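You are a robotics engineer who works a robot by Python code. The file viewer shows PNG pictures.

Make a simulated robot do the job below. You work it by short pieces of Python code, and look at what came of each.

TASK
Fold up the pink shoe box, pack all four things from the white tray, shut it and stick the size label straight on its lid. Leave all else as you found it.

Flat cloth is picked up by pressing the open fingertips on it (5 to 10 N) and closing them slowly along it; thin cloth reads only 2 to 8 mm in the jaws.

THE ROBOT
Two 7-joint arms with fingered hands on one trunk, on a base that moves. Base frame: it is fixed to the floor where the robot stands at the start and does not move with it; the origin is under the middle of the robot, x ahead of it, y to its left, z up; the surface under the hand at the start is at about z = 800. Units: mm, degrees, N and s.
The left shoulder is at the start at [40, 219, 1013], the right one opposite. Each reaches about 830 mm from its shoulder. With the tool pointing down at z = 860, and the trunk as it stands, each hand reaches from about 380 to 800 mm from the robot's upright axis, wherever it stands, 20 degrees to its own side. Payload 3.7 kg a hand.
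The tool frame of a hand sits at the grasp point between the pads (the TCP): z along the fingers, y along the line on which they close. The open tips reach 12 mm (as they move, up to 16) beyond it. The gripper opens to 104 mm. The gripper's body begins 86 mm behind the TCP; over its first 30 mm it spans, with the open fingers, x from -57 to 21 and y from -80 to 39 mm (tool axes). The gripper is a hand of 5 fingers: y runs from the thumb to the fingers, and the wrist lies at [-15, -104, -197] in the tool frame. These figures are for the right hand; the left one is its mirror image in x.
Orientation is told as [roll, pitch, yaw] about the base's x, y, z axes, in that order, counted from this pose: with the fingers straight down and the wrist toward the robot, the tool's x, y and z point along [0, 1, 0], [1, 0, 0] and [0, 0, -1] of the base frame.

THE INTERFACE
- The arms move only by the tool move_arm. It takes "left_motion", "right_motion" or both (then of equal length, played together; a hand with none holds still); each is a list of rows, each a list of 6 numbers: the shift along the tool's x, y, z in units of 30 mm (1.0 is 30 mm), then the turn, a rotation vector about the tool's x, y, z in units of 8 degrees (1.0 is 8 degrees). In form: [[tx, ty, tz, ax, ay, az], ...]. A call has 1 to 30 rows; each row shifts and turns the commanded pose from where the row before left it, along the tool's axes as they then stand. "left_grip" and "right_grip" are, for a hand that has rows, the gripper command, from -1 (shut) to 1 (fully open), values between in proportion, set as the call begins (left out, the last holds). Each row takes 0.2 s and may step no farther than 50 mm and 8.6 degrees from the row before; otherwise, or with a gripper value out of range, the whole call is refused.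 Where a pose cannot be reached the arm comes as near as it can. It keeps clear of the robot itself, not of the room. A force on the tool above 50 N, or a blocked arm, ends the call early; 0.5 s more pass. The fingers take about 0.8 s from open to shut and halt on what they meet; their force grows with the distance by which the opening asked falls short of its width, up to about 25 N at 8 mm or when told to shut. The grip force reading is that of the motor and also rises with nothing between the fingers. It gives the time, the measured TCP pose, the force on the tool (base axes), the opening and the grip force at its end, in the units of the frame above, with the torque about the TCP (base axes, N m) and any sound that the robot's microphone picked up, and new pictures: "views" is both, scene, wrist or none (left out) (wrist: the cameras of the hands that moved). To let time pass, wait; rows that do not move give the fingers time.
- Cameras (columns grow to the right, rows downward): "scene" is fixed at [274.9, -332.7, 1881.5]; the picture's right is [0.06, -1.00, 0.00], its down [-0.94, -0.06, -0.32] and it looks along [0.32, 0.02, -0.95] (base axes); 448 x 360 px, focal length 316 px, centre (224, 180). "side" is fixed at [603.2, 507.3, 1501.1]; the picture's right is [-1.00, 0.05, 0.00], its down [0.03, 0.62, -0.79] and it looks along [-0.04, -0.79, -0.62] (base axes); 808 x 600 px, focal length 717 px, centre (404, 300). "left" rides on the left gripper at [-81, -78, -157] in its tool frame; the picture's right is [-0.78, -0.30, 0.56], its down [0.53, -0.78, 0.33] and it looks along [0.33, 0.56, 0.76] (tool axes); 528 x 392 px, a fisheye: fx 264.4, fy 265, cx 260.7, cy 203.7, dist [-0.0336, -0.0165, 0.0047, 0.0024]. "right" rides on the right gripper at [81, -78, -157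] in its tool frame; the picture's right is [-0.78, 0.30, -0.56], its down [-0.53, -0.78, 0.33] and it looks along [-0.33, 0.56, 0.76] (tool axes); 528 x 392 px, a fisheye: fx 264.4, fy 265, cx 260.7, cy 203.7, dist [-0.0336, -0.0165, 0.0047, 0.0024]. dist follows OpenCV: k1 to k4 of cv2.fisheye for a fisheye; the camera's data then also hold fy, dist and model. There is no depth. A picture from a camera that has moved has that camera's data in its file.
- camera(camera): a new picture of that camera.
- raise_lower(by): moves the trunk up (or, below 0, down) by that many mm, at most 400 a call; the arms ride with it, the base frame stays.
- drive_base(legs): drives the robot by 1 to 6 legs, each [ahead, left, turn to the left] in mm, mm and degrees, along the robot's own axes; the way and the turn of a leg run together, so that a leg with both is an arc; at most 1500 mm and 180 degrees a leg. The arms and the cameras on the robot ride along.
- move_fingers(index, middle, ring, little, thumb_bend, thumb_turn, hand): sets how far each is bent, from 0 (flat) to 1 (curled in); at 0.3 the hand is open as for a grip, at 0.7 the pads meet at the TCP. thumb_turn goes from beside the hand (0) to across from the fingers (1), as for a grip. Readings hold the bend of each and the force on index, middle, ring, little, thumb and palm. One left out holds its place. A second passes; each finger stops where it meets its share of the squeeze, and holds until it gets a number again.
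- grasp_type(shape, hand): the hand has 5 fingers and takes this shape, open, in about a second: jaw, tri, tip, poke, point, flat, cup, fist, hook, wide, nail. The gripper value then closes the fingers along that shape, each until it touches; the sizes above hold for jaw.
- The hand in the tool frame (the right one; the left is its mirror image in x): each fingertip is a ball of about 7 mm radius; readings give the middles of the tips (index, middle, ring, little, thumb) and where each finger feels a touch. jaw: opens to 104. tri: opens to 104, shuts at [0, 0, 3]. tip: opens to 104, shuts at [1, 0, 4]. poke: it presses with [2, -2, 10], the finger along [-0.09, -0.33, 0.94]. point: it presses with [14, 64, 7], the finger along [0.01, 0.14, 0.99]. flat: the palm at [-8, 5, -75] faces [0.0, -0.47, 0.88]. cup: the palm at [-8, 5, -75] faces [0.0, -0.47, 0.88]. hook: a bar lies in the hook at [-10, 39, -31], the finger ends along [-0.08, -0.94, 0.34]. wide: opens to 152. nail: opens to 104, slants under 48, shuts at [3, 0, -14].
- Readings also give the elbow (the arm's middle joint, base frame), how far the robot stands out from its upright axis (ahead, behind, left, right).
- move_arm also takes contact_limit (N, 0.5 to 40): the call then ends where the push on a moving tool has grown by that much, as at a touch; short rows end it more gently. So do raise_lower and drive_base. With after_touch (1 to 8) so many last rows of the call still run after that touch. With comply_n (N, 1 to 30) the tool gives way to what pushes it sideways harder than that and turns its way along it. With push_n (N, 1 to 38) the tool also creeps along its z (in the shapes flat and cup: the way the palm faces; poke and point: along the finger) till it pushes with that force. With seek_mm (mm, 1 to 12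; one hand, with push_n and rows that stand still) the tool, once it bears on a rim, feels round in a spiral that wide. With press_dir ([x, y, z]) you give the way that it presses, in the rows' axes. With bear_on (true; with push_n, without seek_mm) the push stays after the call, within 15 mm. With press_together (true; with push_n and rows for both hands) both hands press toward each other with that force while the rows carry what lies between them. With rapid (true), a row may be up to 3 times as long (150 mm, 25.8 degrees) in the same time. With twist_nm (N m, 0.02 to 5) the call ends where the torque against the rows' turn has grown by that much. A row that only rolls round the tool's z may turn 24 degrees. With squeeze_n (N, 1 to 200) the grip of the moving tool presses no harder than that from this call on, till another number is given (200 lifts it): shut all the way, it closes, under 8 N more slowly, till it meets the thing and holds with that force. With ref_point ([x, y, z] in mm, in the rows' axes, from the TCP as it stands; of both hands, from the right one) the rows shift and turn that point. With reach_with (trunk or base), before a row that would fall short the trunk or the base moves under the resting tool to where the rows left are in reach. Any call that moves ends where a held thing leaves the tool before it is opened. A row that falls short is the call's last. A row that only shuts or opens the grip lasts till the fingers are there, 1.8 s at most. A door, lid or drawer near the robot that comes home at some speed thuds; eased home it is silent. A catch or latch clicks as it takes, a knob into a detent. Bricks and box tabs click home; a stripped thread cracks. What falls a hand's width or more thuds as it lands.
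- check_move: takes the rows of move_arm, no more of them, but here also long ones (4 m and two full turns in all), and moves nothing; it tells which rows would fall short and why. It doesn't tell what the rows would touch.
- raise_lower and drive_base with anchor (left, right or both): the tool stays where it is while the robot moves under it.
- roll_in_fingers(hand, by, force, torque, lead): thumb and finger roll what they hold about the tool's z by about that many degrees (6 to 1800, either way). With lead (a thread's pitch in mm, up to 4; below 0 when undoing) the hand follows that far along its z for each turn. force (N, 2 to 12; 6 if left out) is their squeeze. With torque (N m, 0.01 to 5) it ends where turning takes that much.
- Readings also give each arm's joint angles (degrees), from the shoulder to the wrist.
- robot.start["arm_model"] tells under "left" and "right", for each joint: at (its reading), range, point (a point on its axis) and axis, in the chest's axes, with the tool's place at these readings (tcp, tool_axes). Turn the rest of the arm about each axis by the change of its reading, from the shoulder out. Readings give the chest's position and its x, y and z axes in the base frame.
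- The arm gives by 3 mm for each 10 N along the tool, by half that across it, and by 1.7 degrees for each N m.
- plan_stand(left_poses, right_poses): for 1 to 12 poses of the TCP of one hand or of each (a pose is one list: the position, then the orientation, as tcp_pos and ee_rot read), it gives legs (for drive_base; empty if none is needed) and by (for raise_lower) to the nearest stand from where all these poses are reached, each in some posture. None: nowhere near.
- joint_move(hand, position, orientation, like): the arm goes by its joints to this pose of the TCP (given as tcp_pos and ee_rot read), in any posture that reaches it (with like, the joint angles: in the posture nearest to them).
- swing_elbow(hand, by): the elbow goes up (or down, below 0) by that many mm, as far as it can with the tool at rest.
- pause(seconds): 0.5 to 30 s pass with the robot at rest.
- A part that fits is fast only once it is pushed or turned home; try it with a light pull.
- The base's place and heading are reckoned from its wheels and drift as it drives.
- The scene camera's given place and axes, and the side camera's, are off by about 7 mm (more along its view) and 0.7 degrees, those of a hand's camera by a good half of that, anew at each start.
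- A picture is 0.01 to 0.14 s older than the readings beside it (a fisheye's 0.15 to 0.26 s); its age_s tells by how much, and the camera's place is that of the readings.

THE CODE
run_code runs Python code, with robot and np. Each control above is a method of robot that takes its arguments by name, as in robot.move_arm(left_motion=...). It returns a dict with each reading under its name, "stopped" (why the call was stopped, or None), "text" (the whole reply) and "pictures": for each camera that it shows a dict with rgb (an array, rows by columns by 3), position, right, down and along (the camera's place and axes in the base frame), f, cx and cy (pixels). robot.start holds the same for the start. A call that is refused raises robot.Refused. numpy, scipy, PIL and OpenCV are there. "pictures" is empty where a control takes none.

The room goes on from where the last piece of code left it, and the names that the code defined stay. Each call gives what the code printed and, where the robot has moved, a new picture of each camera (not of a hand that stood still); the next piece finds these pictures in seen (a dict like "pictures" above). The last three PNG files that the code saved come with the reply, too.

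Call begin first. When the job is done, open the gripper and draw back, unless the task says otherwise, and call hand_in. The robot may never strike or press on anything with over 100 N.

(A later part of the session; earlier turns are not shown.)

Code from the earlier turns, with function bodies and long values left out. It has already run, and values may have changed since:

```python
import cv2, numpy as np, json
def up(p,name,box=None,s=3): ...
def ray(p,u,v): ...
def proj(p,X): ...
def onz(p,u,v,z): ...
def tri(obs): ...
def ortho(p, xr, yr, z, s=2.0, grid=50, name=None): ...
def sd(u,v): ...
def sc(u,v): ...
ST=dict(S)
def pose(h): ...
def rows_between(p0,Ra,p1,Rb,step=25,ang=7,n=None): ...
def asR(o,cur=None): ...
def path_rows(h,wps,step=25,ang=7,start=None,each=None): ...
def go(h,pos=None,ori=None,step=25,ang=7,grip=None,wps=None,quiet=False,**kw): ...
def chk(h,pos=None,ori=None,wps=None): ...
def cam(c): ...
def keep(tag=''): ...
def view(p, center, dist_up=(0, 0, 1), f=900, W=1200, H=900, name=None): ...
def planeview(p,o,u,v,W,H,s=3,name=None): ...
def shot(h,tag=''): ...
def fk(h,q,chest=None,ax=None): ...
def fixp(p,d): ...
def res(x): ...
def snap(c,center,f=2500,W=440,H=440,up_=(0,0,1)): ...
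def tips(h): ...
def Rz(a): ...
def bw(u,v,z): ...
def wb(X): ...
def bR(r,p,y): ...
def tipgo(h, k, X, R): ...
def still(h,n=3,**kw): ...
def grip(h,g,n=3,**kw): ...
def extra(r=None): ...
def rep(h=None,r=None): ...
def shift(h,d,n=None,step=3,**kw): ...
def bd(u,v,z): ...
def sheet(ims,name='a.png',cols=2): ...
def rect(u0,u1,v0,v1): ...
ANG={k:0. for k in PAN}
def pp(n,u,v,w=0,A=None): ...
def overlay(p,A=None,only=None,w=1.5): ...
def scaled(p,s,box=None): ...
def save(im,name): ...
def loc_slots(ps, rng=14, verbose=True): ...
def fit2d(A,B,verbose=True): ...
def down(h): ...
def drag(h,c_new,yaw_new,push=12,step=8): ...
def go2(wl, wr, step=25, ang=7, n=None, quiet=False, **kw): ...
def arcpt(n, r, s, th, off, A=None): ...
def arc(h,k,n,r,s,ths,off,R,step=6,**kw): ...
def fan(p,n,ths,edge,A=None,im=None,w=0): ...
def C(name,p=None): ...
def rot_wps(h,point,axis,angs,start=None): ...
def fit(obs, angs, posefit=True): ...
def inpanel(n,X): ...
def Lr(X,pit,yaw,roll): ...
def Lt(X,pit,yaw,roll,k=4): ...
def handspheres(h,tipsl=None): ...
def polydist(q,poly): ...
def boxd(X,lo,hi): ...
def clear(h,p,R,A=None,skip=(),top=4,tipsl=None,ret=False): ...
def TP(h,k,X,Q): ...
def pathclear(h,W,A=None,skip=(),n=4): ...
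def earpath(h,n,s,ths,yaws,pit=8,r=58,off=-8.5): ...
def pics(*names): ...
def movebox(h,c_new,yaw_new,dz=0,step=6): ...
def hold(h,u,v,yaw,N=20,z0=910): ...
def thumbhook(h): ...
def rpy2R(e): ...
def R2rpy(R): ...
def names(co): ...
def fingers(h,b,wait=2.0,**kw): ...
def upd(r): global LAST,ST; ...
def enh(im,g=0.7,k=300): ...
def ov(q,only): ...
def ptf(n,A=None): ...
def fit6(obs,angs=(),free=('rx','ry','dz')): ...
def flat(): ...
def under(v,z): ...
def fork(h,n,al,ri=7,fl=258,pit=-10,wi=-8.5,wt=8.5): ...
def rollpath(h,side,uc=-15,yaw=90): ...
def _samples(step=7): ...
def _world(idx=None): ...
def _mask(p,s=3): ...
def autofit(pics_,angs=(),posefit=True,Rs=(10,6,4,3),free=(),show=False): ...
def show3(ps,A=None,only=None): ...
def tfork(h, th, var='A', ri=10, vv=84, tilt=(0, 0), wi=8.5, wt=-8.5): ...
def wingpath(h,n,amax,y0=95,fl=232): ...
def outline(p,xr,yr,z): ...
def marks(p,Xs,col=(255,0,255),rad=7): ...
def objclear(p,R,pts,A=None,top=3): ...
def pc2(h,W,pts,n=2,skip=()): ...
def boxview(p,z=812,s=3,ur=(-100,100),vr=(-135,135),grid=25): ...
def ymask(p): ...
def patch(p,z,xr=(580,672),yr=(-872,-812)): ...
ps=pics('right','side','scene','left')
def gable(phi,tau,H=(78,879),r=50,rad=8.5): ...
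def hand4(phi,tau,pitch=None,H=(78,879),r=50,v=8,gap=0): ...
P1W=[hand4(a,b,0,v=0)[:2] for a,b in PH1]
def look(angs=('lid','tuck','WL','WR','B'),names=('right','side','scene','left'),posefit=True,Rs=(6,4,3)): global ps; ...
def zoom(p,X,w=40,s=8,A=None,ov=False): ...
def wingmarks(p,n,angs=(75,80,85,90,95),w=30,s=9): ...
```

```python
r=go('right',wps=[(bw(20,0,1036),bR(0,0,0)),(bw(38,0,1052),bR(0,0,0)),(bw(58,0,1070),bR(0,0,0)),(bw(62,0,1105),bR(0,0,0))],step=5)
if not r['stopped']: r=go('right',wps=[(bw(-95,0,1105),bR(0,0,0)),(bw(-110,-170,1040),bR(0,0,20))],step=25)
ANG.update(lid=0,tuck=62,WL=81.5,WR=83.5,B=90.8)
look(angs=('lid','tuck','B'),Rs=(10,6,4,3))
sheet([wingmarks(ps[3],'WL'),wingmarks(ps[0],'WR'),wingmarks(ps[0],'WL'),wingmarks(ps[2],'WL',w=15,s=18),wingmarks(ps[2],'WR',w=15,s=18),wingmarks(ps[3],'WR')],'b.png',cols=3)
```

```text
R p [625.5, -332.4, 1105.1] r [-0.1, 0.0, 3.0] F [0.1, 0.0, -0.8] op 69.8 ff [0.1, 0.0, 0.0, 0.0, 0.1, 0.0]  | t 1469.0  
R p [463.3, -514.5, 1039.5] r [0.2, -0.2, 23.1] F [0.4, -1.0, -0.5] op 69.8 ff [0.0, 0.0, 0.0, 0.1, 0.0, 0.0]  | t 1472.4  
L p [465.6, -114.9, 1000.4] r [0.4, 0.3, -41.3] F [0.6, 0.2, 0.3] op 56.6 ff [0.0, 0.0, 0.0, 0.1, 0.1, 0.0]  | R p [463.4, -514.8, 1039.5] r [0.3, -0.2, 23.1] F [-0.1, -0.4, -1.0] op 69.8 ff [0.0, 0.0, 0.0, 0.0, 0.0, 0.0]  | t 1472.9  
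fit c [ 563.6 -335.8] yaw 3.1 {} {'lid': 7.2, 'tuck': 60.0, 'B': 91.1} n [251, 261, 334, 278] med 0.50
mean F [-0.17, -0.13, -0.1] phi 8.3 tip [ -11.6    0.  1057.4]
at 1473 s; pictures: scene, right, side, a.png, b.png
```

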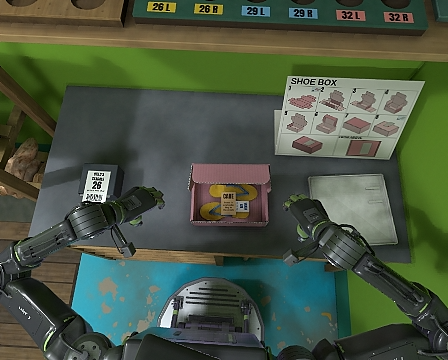

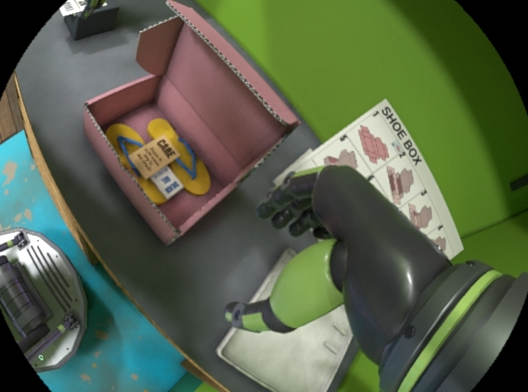

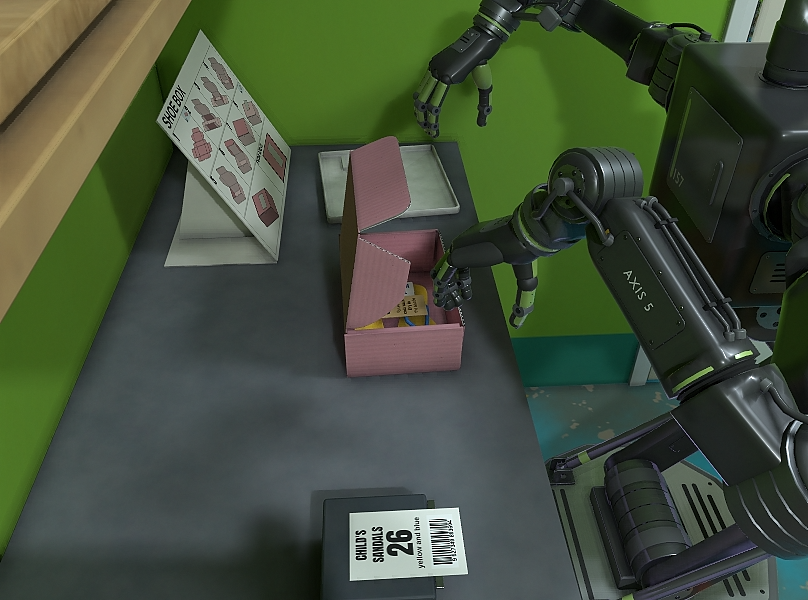

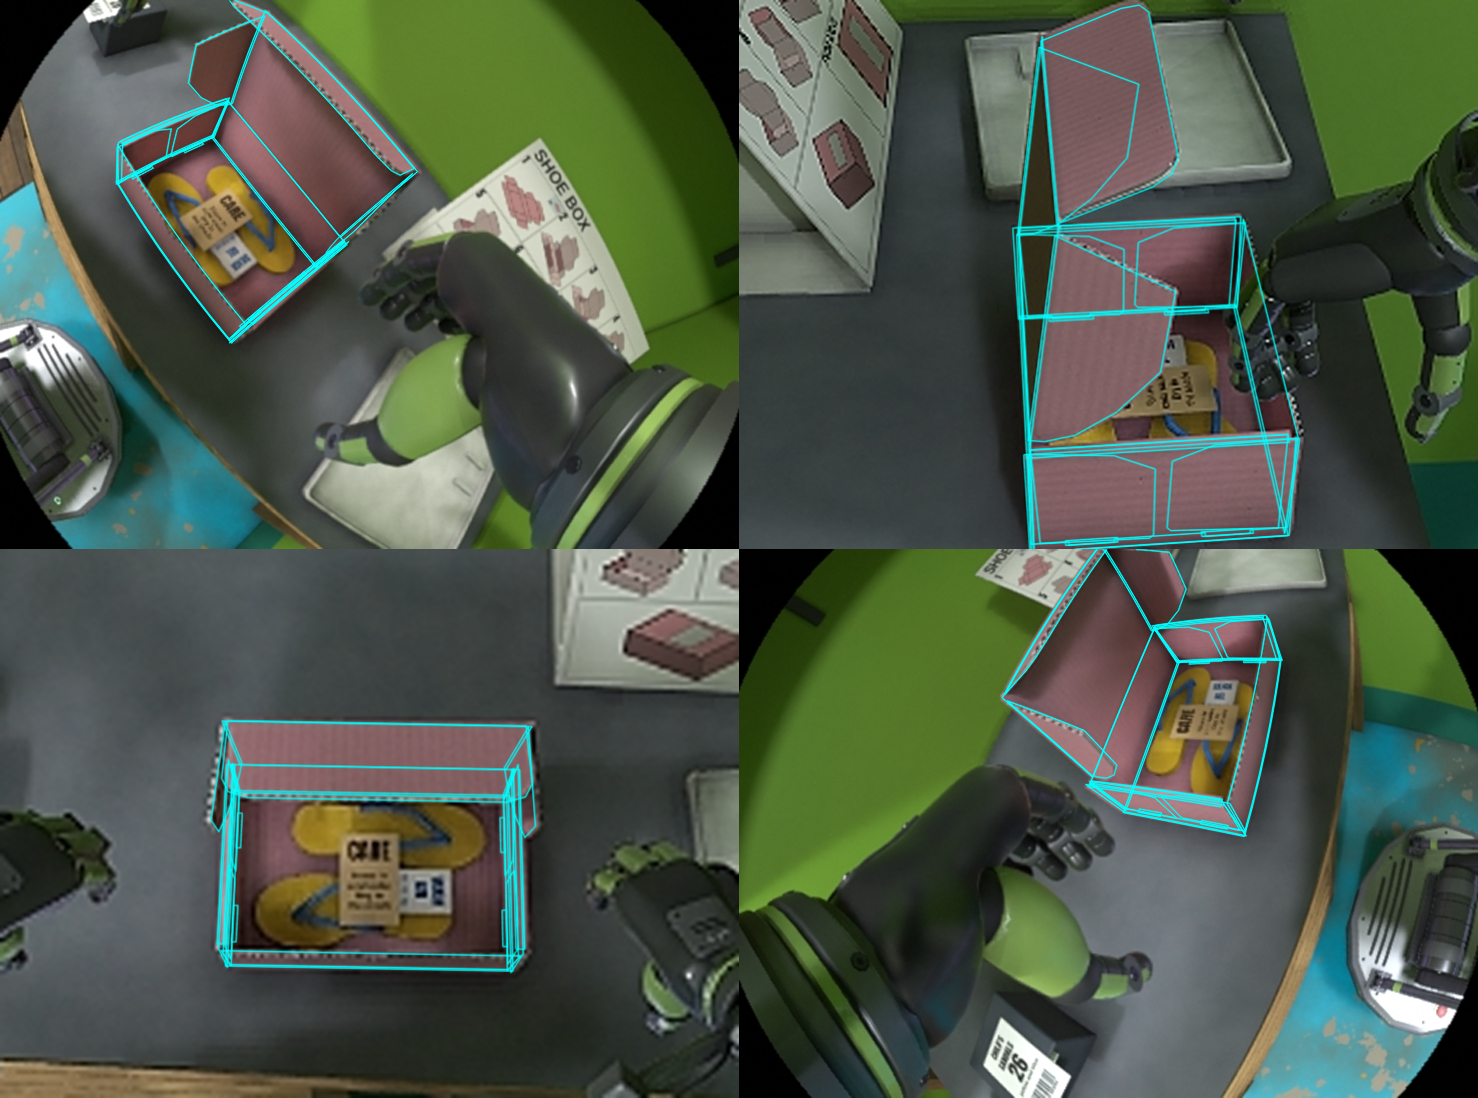

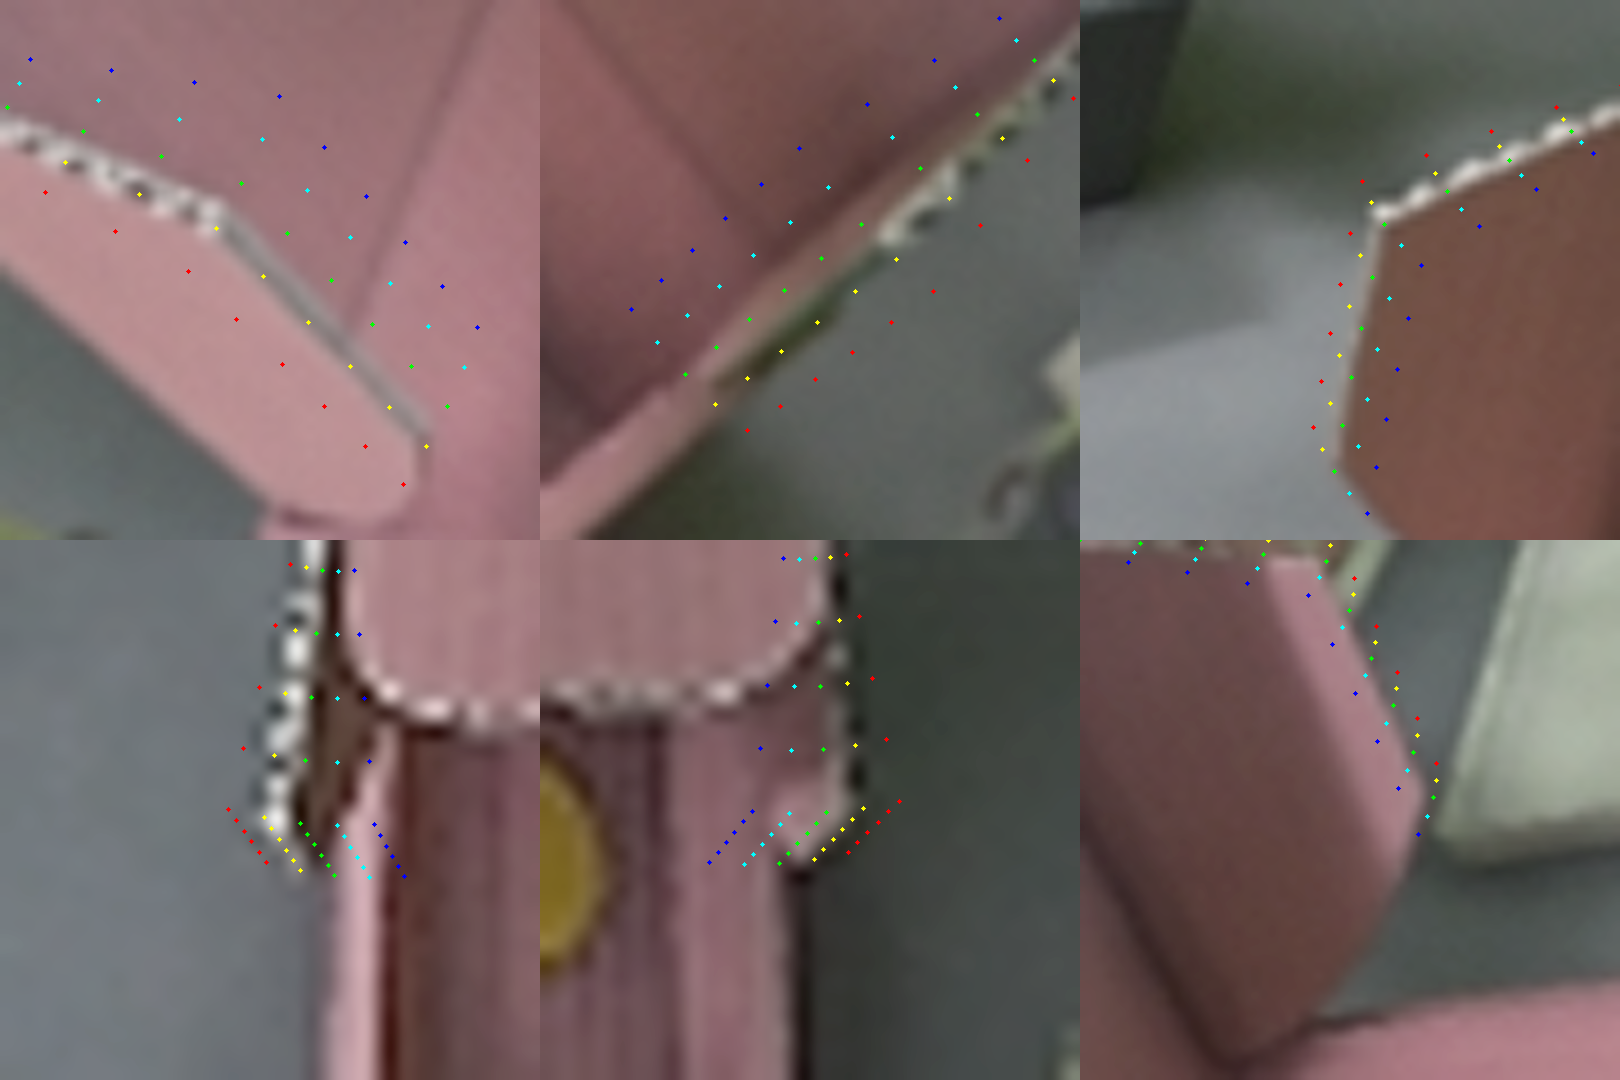

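```python
ANG['WL']=81.5;ANG['WR']=81.5
for h in('left','right'): upd(robot.grasp_type(shape='point',hand=h))
upd(robot.pause(seconds=0.5))
print(ST['left_fingertips'],ST['right_fingertips'])
def wp2(h,n,al,off=-8.5,r_=55,fl=245,yw=62,pt=-40):
    sg=1 if n=='WL' else -1;A=dict(ANG);A[n]=al
    return TP(h,0,arcpt(n,r_,fl,al,off,A),bR(0,pt,-sg*yw)),A
for h,n in(('left','WL'),('right','WR')):
    for al in(81.5,105,128):
        (p_,R_),A=wp2(h,n,al);print(h,al,wb(p_).round(0),clear(h,p_,R_,A,top=5))
    sg=1 if n=='WL' else -1
    a0=wp2(h,n,81.5,-35)[0]
    Wh=[(a0[0]+bd(-30,sg*50,20),a0[1]),a0]
    pathclear(h,Wh,n=2)
    chk(h,wps=Wh+[wp2(h,n,al)[0] for al in(81.5,105,128)])
```

```text
[[-14.1, 63.0, 0.5], [9.5, -6.9, -56.9], [24.5, -10.2, -62.3], [37.5, -10.1, -67.0], [-18.1, 30.6, -27.5]] [[14.6, 63.6, 0.1], [-9.8, -7.2, -58.3], [-25.0, -10.4, -62.5], [-37.2, -9.8, -66.2], [18.5, 30.6, -26.8]]
left 81.5 [  2. 178. 919.] f0/WL:-0 th/WL:34 f0/lid:47 f1/WL:53 f0/tuck:65
left 105 [ -0. 155. 918.] f0/WL:-0 th/WL:40 f0/lid:46 f1/WL:52 f0/tuck:56
left 128 [  6. 134. 919.] f0/WL:-0 f0/lid:40 f1/WL:41 th/WL:42 f1/lid:45
   f0/WL:57 f0/tuck:90 th/WL:96
   f0/WL:74 flange/disp:96 palm/disp:106
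--
   f0/WL:49 f0/lid:83 th/WL:86
   f0/WL:26 f0/lid:56 th/WL:59
--
every row is in reach
left fingertips at the last pose, as now bent (base frame): [[577.0, -250.0, 960.0], [551.0, -161.0, 959.0], [561.0, -148.0, 961.0], [569.0, -139.0, 964.0], [552.0, -217.0, 960.0]]
right 81.5 [   2. -178.  918.] f0/WR:-1 th/WR:33 f0/lid:47 f1/WR:54 f0/tuck:65
right 105 [  -0. -155.  918.] f0/WR:-0 th/WR:40 f0/lid:46 f1/WR:52 f0/tuck:56
right 128 [   7. -134.  919.] f0/WR:-0 f0/lid:40 th/WR:42 f1/WR:42 f1/lid:46
   f0/WR:44 f0/tuck:66 th/WR:84
   f0/WR:74 f0/lid:111 f0/tuck:112
--
   f0/WR:49 f0/lid:83 th/WR:85
   f0/WR:26 f0/lid:56 th/WR:59
--
every row is in reach
right fingertips at the last pose, as now bent (base frame): [[586.0, -416.0, 959.0], [569.0, -509.0, 958.0], [581.0, -520.0, 959.0], [591.0, -527.0, 962.0], [564.0, -453.0, 959.0]]
at 1477 s; pictures: scene, right, left, side
```

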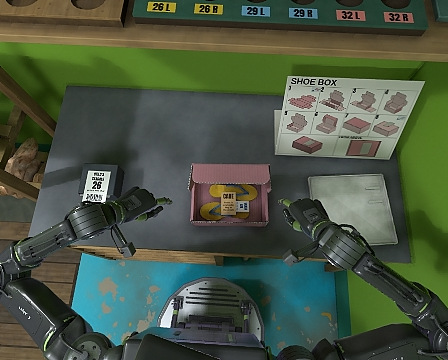

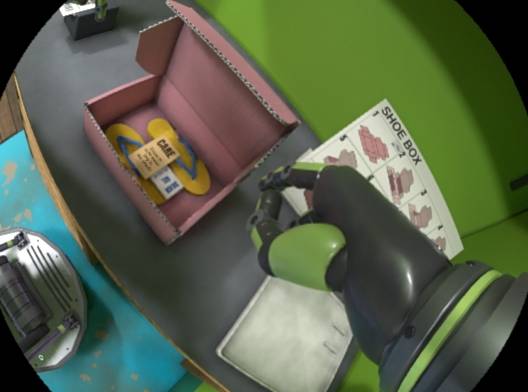

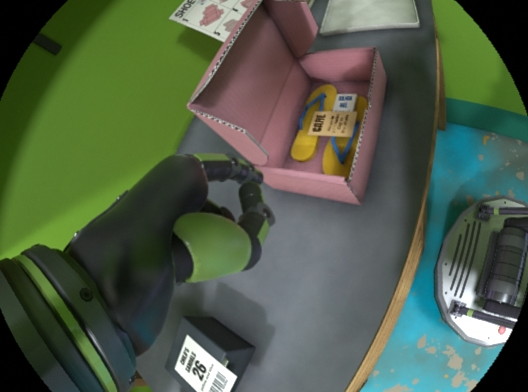

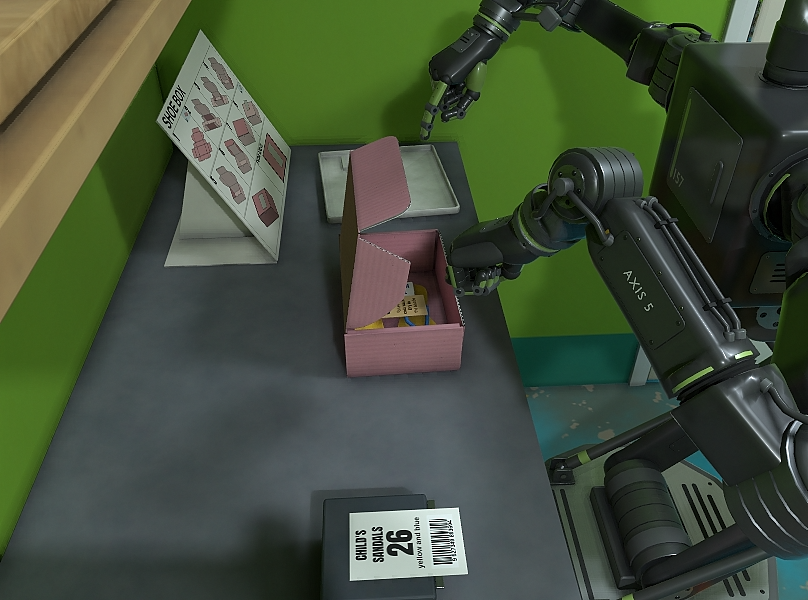

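```python
def both(al,off=-8.5,**kw): return wp2('left','WL',al,off,**kw)[0],wp2('right','WR',al,off,**kw)[0]
aL,aR=both(81.5,-35)
r=go2([(aL[0]+bd(-20,30,20),aL[1]),aL],[(aR[0]+bd(-20,-30,20),aR[1]),aR],step=18)
print(ST['left_elbow'],ST['right_elbow'])
seq=[both(81.5,-11)]+[both(a) for a in(86,95,105,113,120,125)]
r=go2([s_[0] for s_ in seq],[s_[1] for s_ in seq],step=4,contact_limit=5)
ANG['WL']=125;ANG['WR']=125
look(angs=('lid','tuck','B'),Rs=(8,5,3))
an=(115,120,125,130,135)
sheet([wingmarks(ps[3],'WL',an),wingmarks(ps[0],'WR',an),wingmarks(ps[1],'WL',an),wingmarks(ps[0],'WL',an),wingmarks(ps[3],'WR',an),wingmarks(ps[2],'WR',an,w=15,s=18)],'b.png',cols=3)
```

```text
L p [559.6, -131.5, 918.2] r [-0.3, -40.0, -58.9] F [1.0, 0.7, 0.8] op 0.0 ff [0.1, 0.0, 0.0, 0.0, 0.1, 0.0]  | R p [580.2, -535.9, 917.7] r [-0.4, -40.1, 65.2] F [-1.1, -0.9, -0.5] op 95.8 ff [0.0, 0.1, 0.0, 0.0, 0.1, 0.1]  | t 1480.1  
[212.4, 200.4, 982.8] [224.2, -800.2, 1040.4]
L p [563.1, -199.7, 920.3] r [0.2, -40.3, -58.7] F [-0.6, 1.4, 0.1] op 96.0 ff [1.6, 0.1, 0.0, 0.0, 0.1, 0.0] [[-10.5, 69.8, 4.7], None, None, None, None] | R p [577.9, -472.9, 918.4] r [0.0, -40.0, 65.1] F [-0.5, -1.8, 0.7] op 95.8 ff [1.6, 0.0, 0.0, 0.0, 0.0, 0.0] [[9.4, 69.2, 5.3], None, None, None, None] | t 1484.8  
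L p [563.0, -199.8, 920.4] r [0.2, -40.3, -58.7] F [-0.5, 1.5, 0.1] op 0.0 ff [1.5, 0.0, 0.1, 0.0, 0.2, 0.1] [[-10.1, 70.0, 3.4], None, None, None, None] | R p [577.8, -473.0, 918.5] r [0.0, -40.0, 65.1] F [0.1, -1.0, 0.9] op 95.8 ff [1.3, 0.0, 0.0, 0.0, 0.1, 0.1] [[9.6, 68.7, 5.0], None, None, None, None] | t 1485.3  
fit c [ 567.3 -335.9] yaw 3.2 {} {'lid': 1.6, 'tuck': 63.5, 'B': 93.9} n [223, 238, 366, 218] med 0.71
mean F [0.07, -1.83, 0.5] phi 5.5 tip [  -8.1   -0.  1057.5]
at 1485 s; pictures: scene, right, left, side, a.png, b.png
```

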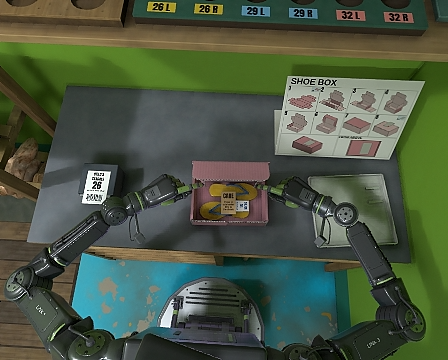

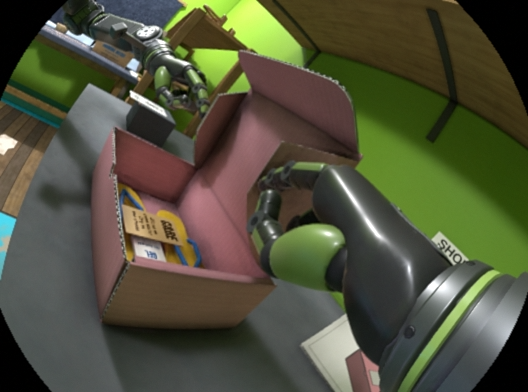

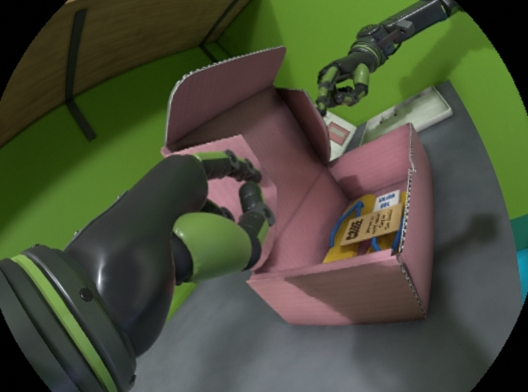

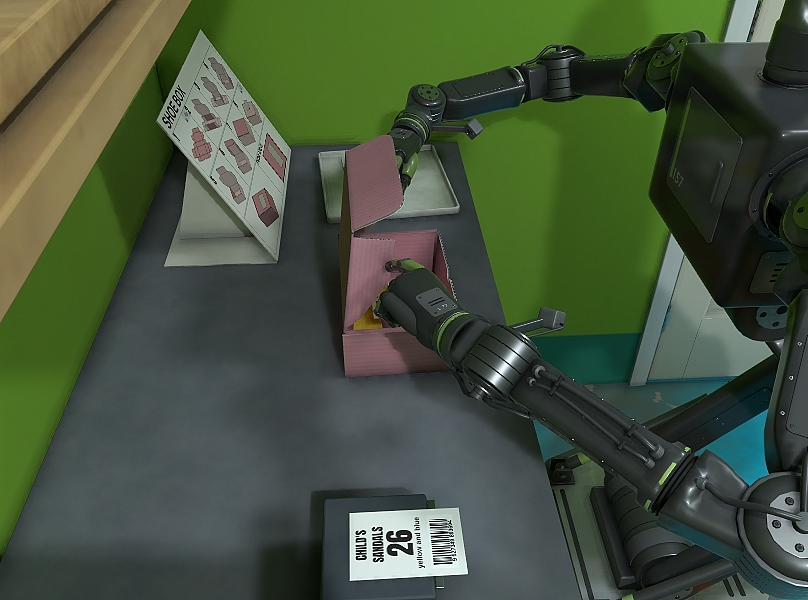

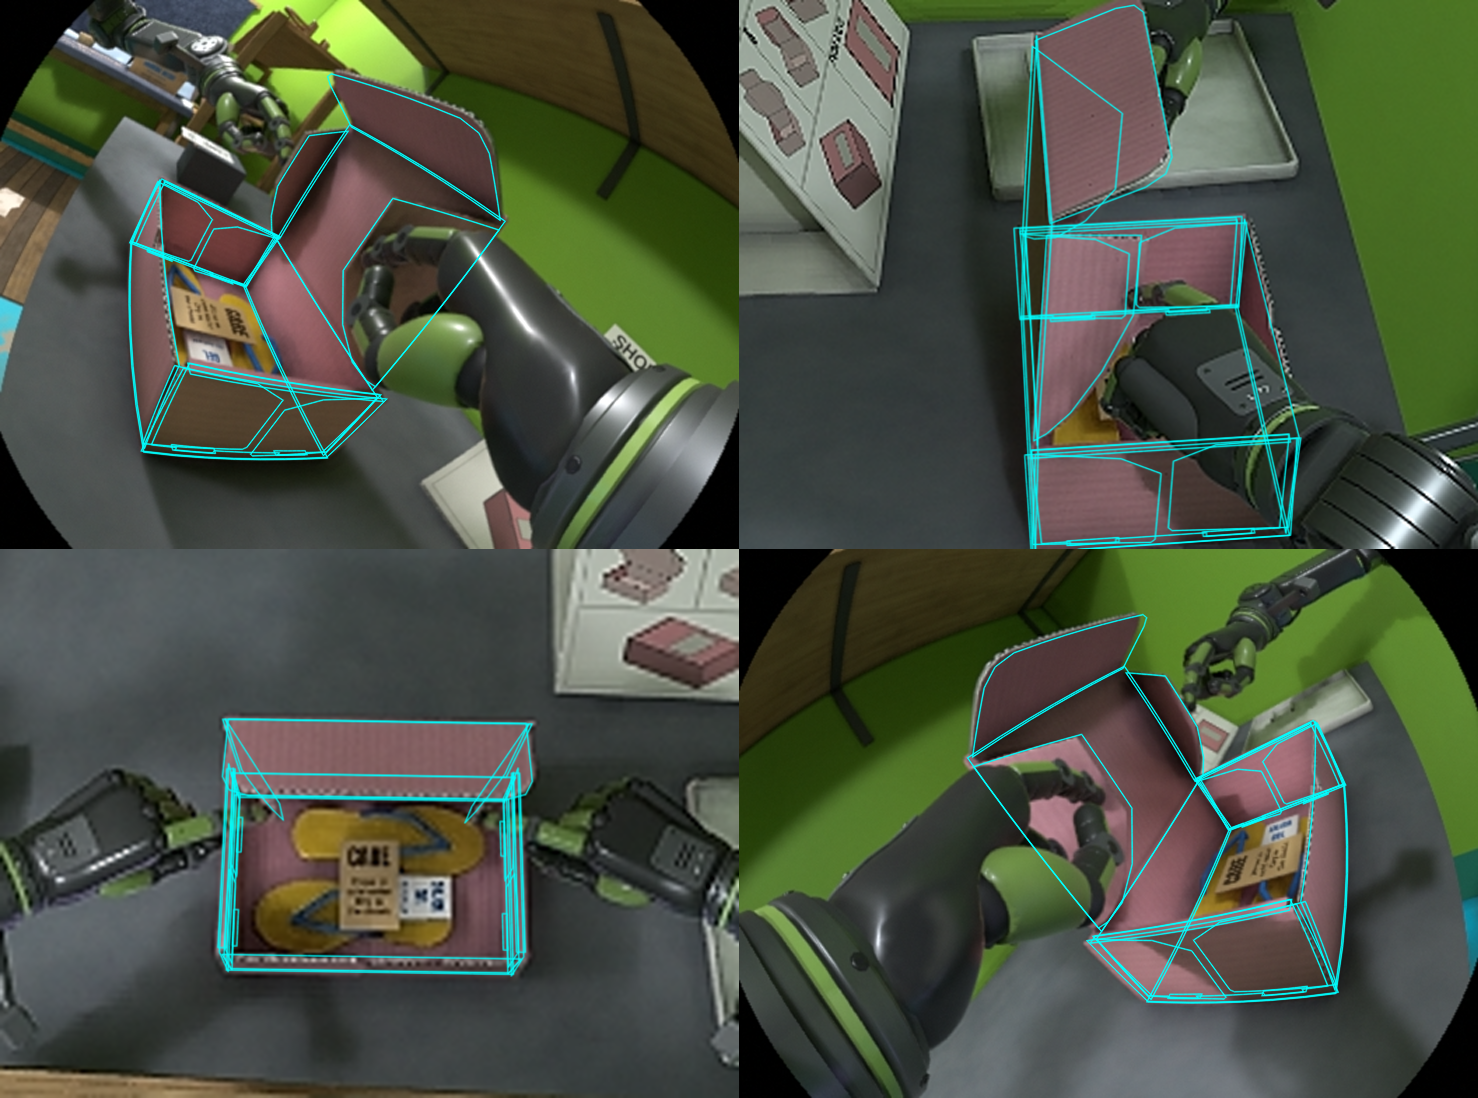

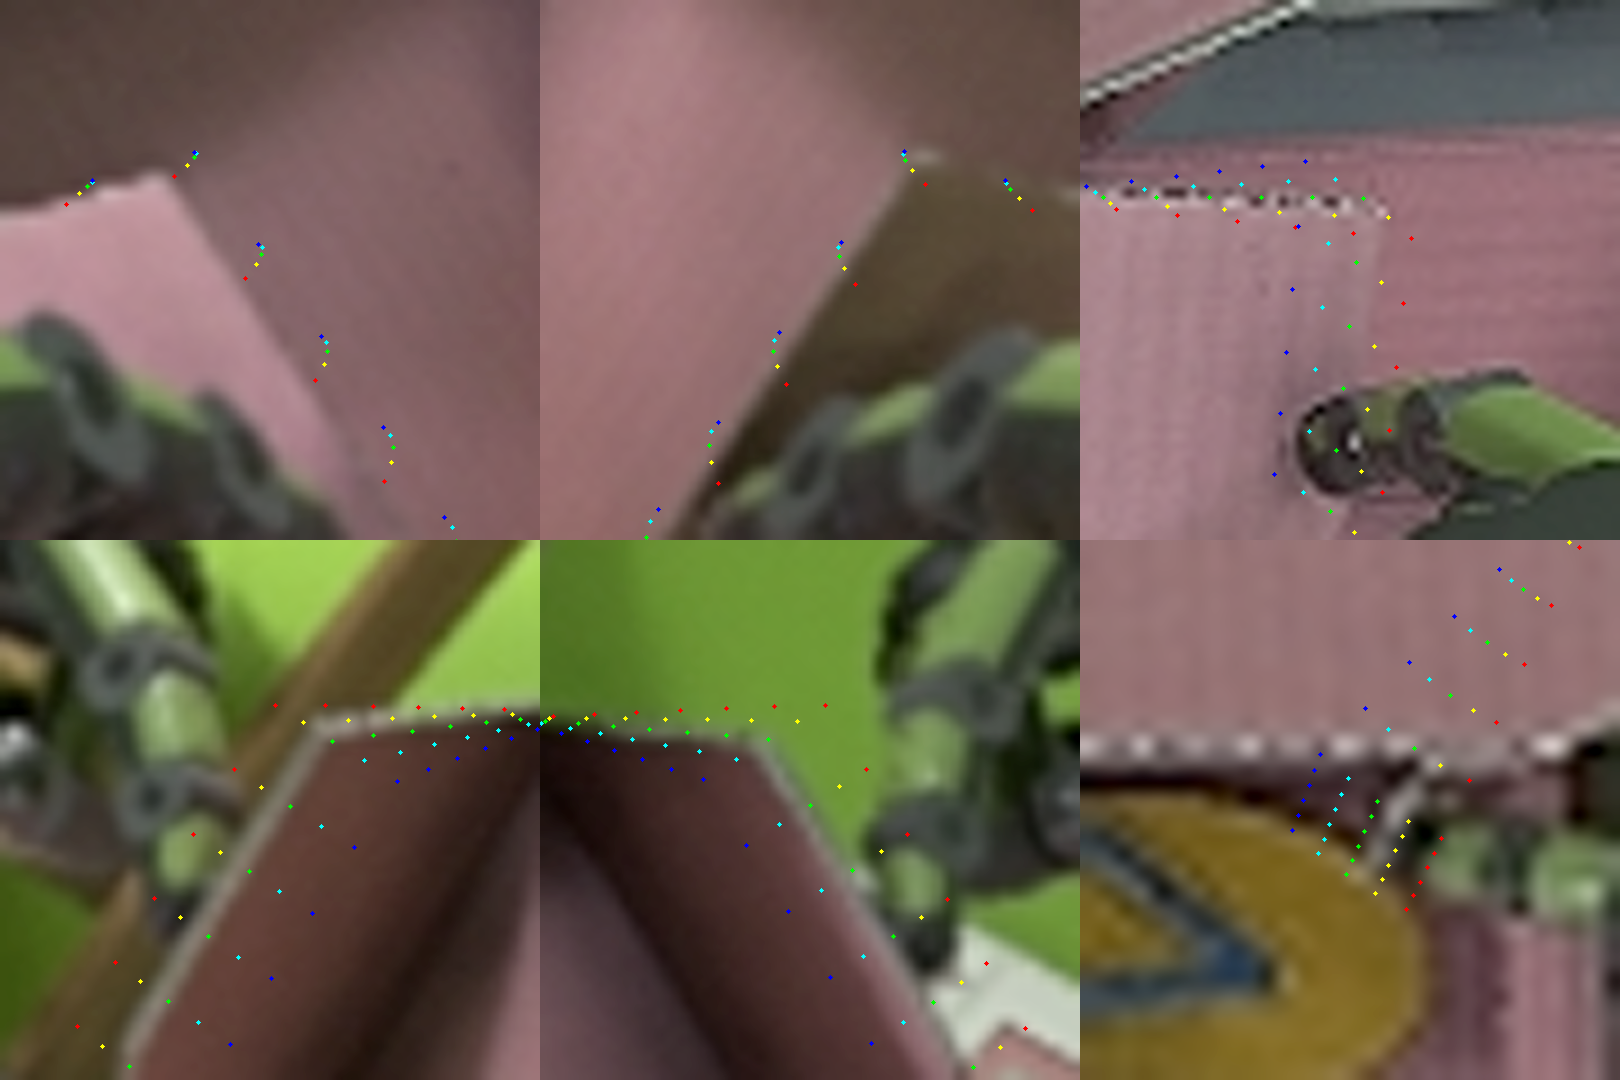

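```python
rv=seq[-2::-1]+[(aL,aR)]
r=go2([s_[0] for s_ in rv],[s_[1] for s_ in rv],step=5)
ANG.update(WL=87,WR=87,lid=6,B=91,tuck=61)
look(angs=('lid','tuck','B'),Rs=(8,5,3))
sheet([wingmarks(ps[2],'WL',w=15,s=18),wingmarks(ps[2],'WR',w=15,s=18),wingmarks(ps[1],'WL'),wingmarks(ps[0],'WL'),wingmarks(ps[3],'WR'),wingmarks(ps[0],'WR')],'b.png',cols=3)
```

```text
L p [557.6, -132.6, 919.1] r [0.5, -39.8, -59.3] F [-0.6, -0.6, -0.2] op 0.0 ff [0.0, 0.0, 0.0, 0.0, 0.1, 0.0]  | R p [580.2, -538.1, 919.3] r [0.0, -39.9, 65.2] F [0.3, 0.1, -0.4] op 95.8 ff [0.1, 0.0, 0.0, 0.0, 0.1, 0.0]  | t 1489.5  
L p [557.7, -132.7, 919.0] r [0.4, -39.8, -59.3] F [0.1, -0.9, 0.3] op 0.0 ff [0.1, 0.0, 0.1, 0.1, 0.2, 0.0]  | R p [579.1, -538.7, 919.5] r [0.0, -39.9, 65.2] F [0.5, 0.7, 0.0] op 95.8 ff [0.1, 0.0, 0.0, 0.0, 0.1, 0.0]  | t 1490.1  
fit c [ 567.  -335.4] yaw 2.7 {} {'lid': 2.7, 'tuck': 64.0, 'B': 93.1} n [264, 234, 338, 264] med 0.68
mean F [0.16, -0.32, -0.01] phi 5.9 tip [  -8.6    0.  1056.3]
at 1490 s; pictures: scene, right, left, side, a.png, b.png
```

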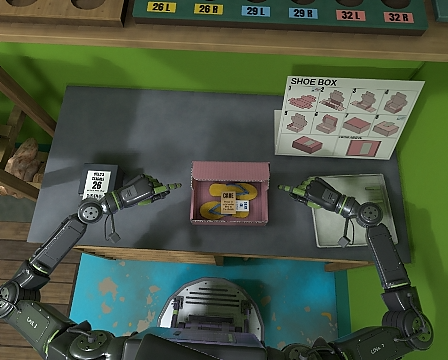

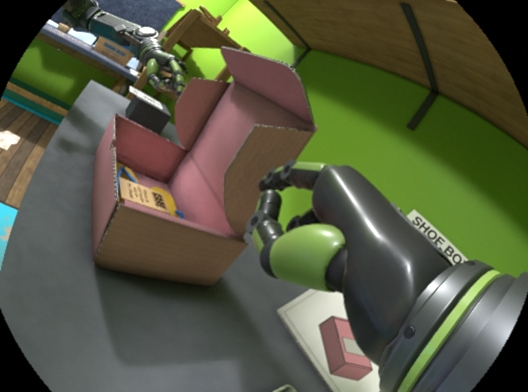

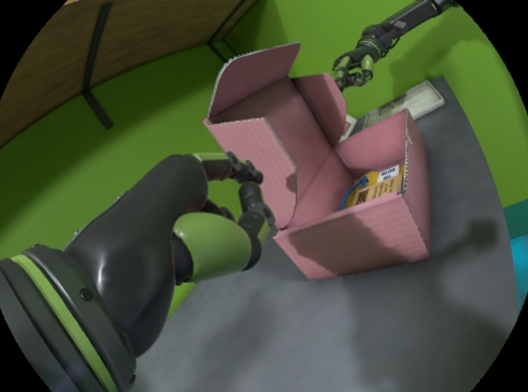

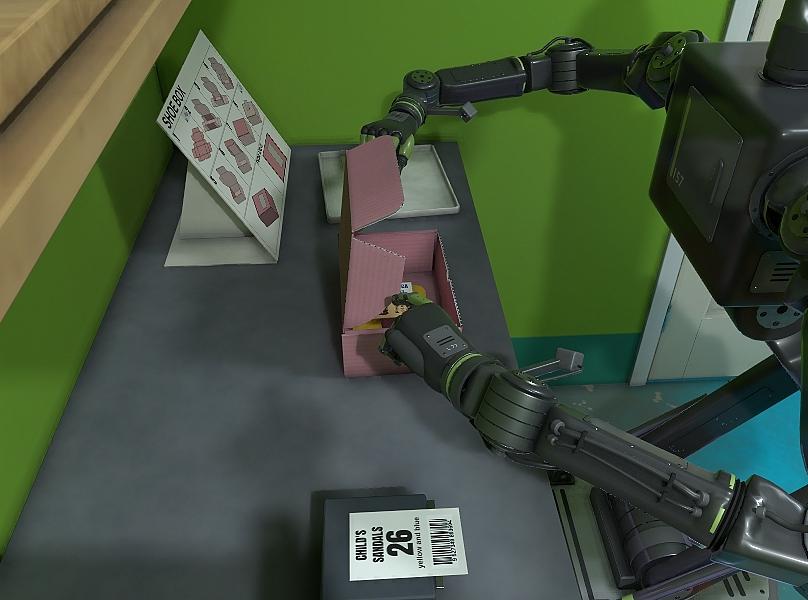

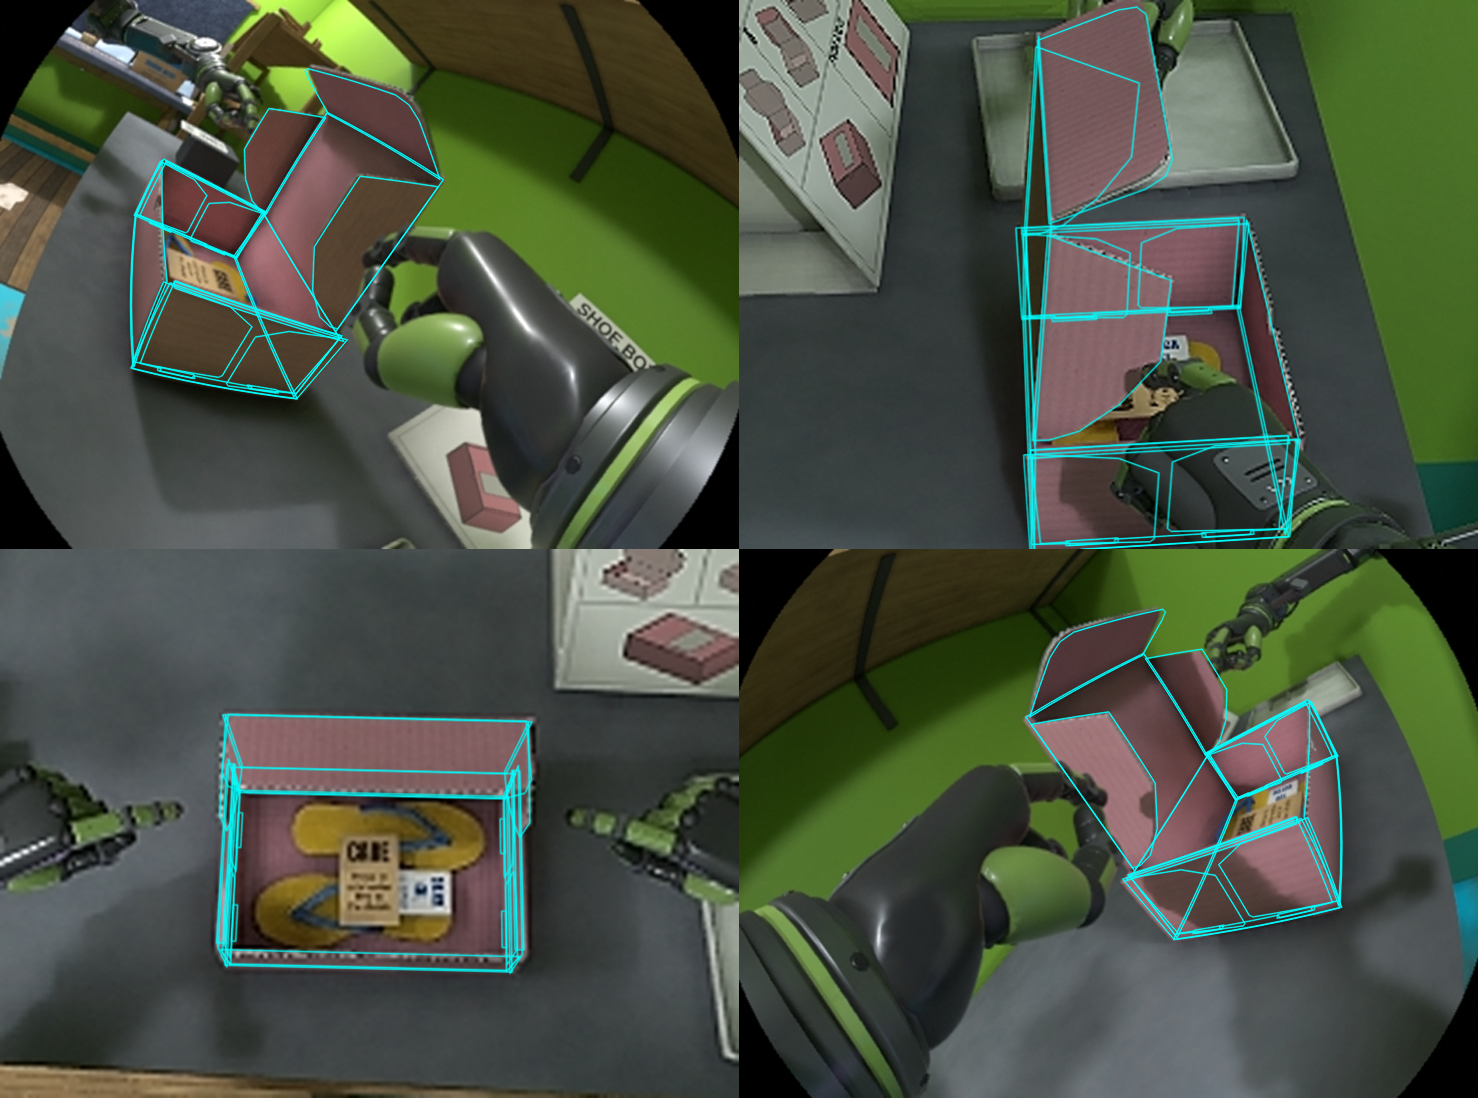

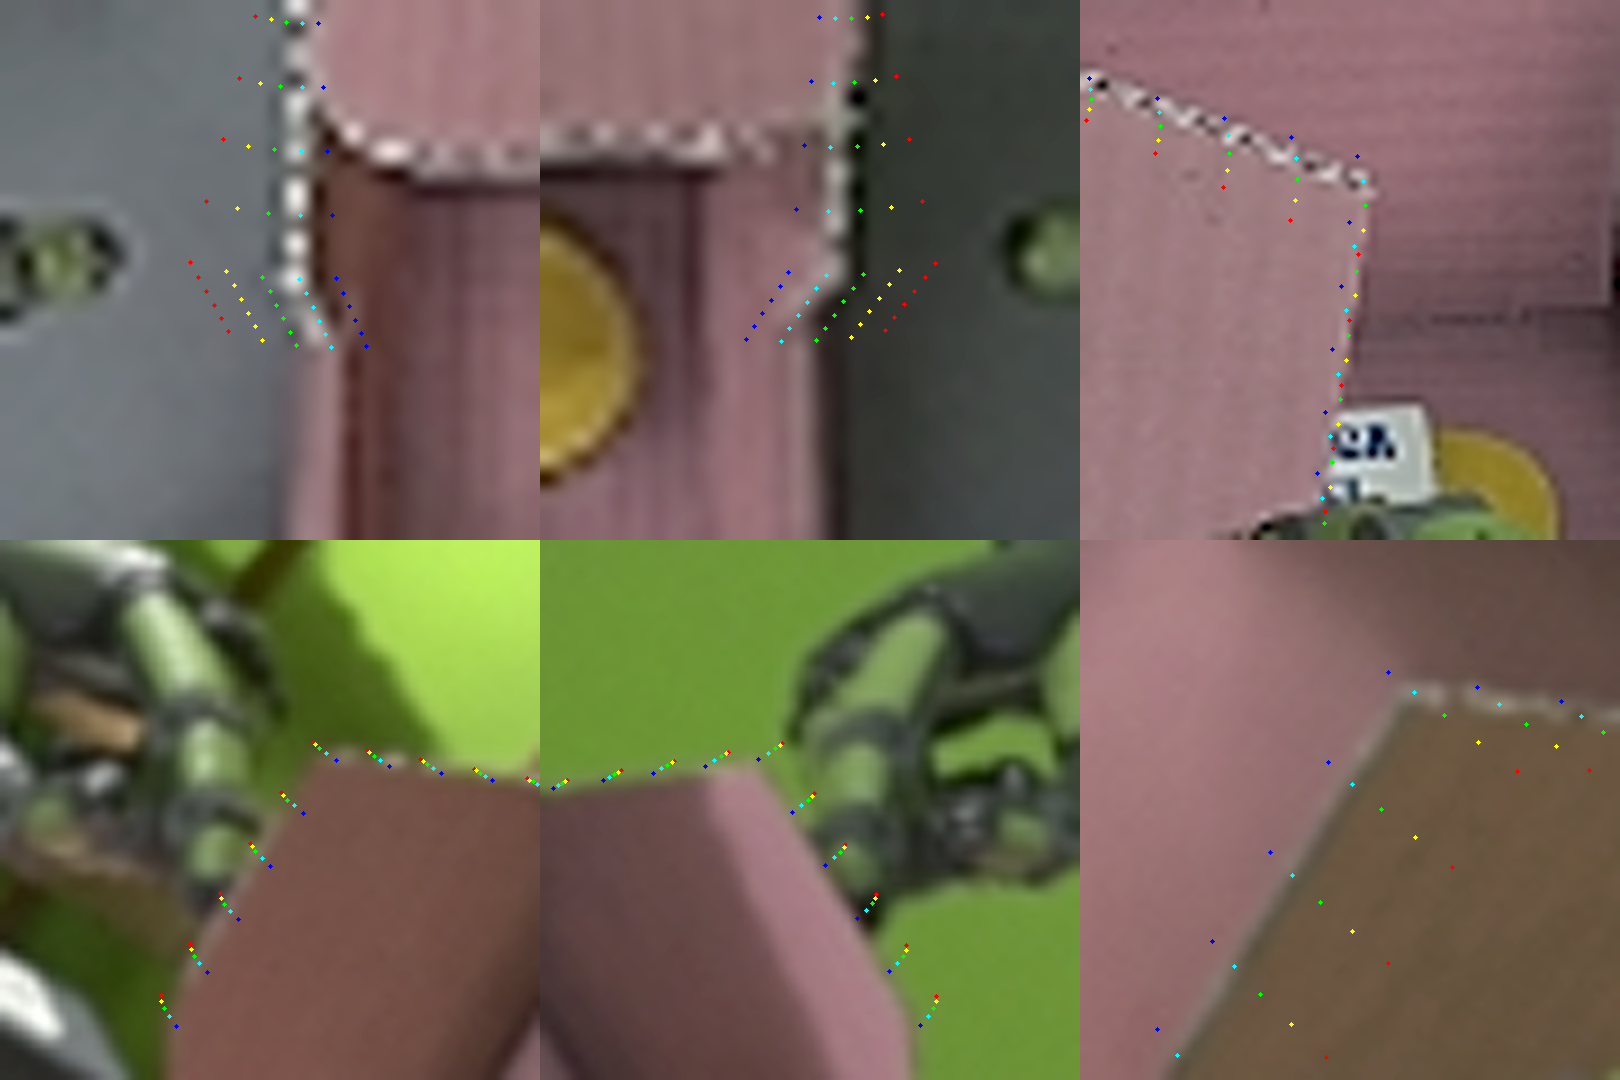

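```python
ANG.update(WL=89,WR=89)
go2([(aL[0]+bd(-30,25,50),aL[1]),(np.array([470,-105,1000.]),rpy2R([0,0,-41]))],[(aR[0]+bd(-30,-25,50),aR[1]),(bw(-110,-170,1040),bR(0,0,20))],step=20)
upd(robot.grasp_type(shape='jaw',hand='right'));grip('right',0.36,n=4)
ANG.update(B=91.3,lid=5,tuck=61)
look(angs=('lid','tuck','B'),Rs=(8,5,3))
HH=wb(pp('B',156.5,0))[[0,2]];print(HH)
sheet([wingmarks(ps[3],'WL'),wingmarks(ps[0],'WR'),wingmarks(ps[2],'WL',w=15,s=18),wingmarks(ps[2],'WR',w=15,s=18)],'b.png',cols=2)
```

```text
L p [470.0, -103.6, 999.1] r [-0.2, 0.1, -40.9] F [-0.8, 0.3, -0.1] op 0.0 ff [0.0, 0.1, 0.0, 0.1, 0.0, 0.0]  | R p [465.7, -509.7, 1040.4] r [0.3, 0.3, 22.9] F [-0.4, -0.6, 0.3] op 95.8 ff [0.0, 0.0, 0.0, 0.0, 0.1, 0.0]  | t 1493.8  
L p [470.0, -103.6, 999.1] r [-0.2, 0.1, -40.9] F [-0.6, -1.0, 0.8] op 0.0 ff [0.0, 0.0, 0.0, 0.0, 0.0, 0.0]  | R p [465.8, -509.7, 1040.4] r [0.3, 0.3, 22.9] F [-0.2, 0.0, 1.0] op 69.4 ff [0.0, 0.0, 0.0, 0.0, 0.0, 0.1]  | t 1496.7  
fit c [ 567.1 -334.4] yaw 2.7 {} {'lid': 5.1, 'tuck': 69.4, 'B': 91.3} n [262, 263, 332, 280] med 0.51
mean F [-0.02, -0.31, 0.07] phi 6.4 tip [  -9.5    0.  1049.2]
[ 77.3 879. ]
at 1497 s; pictures: scene, right, left, side, a.png, b.png
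```

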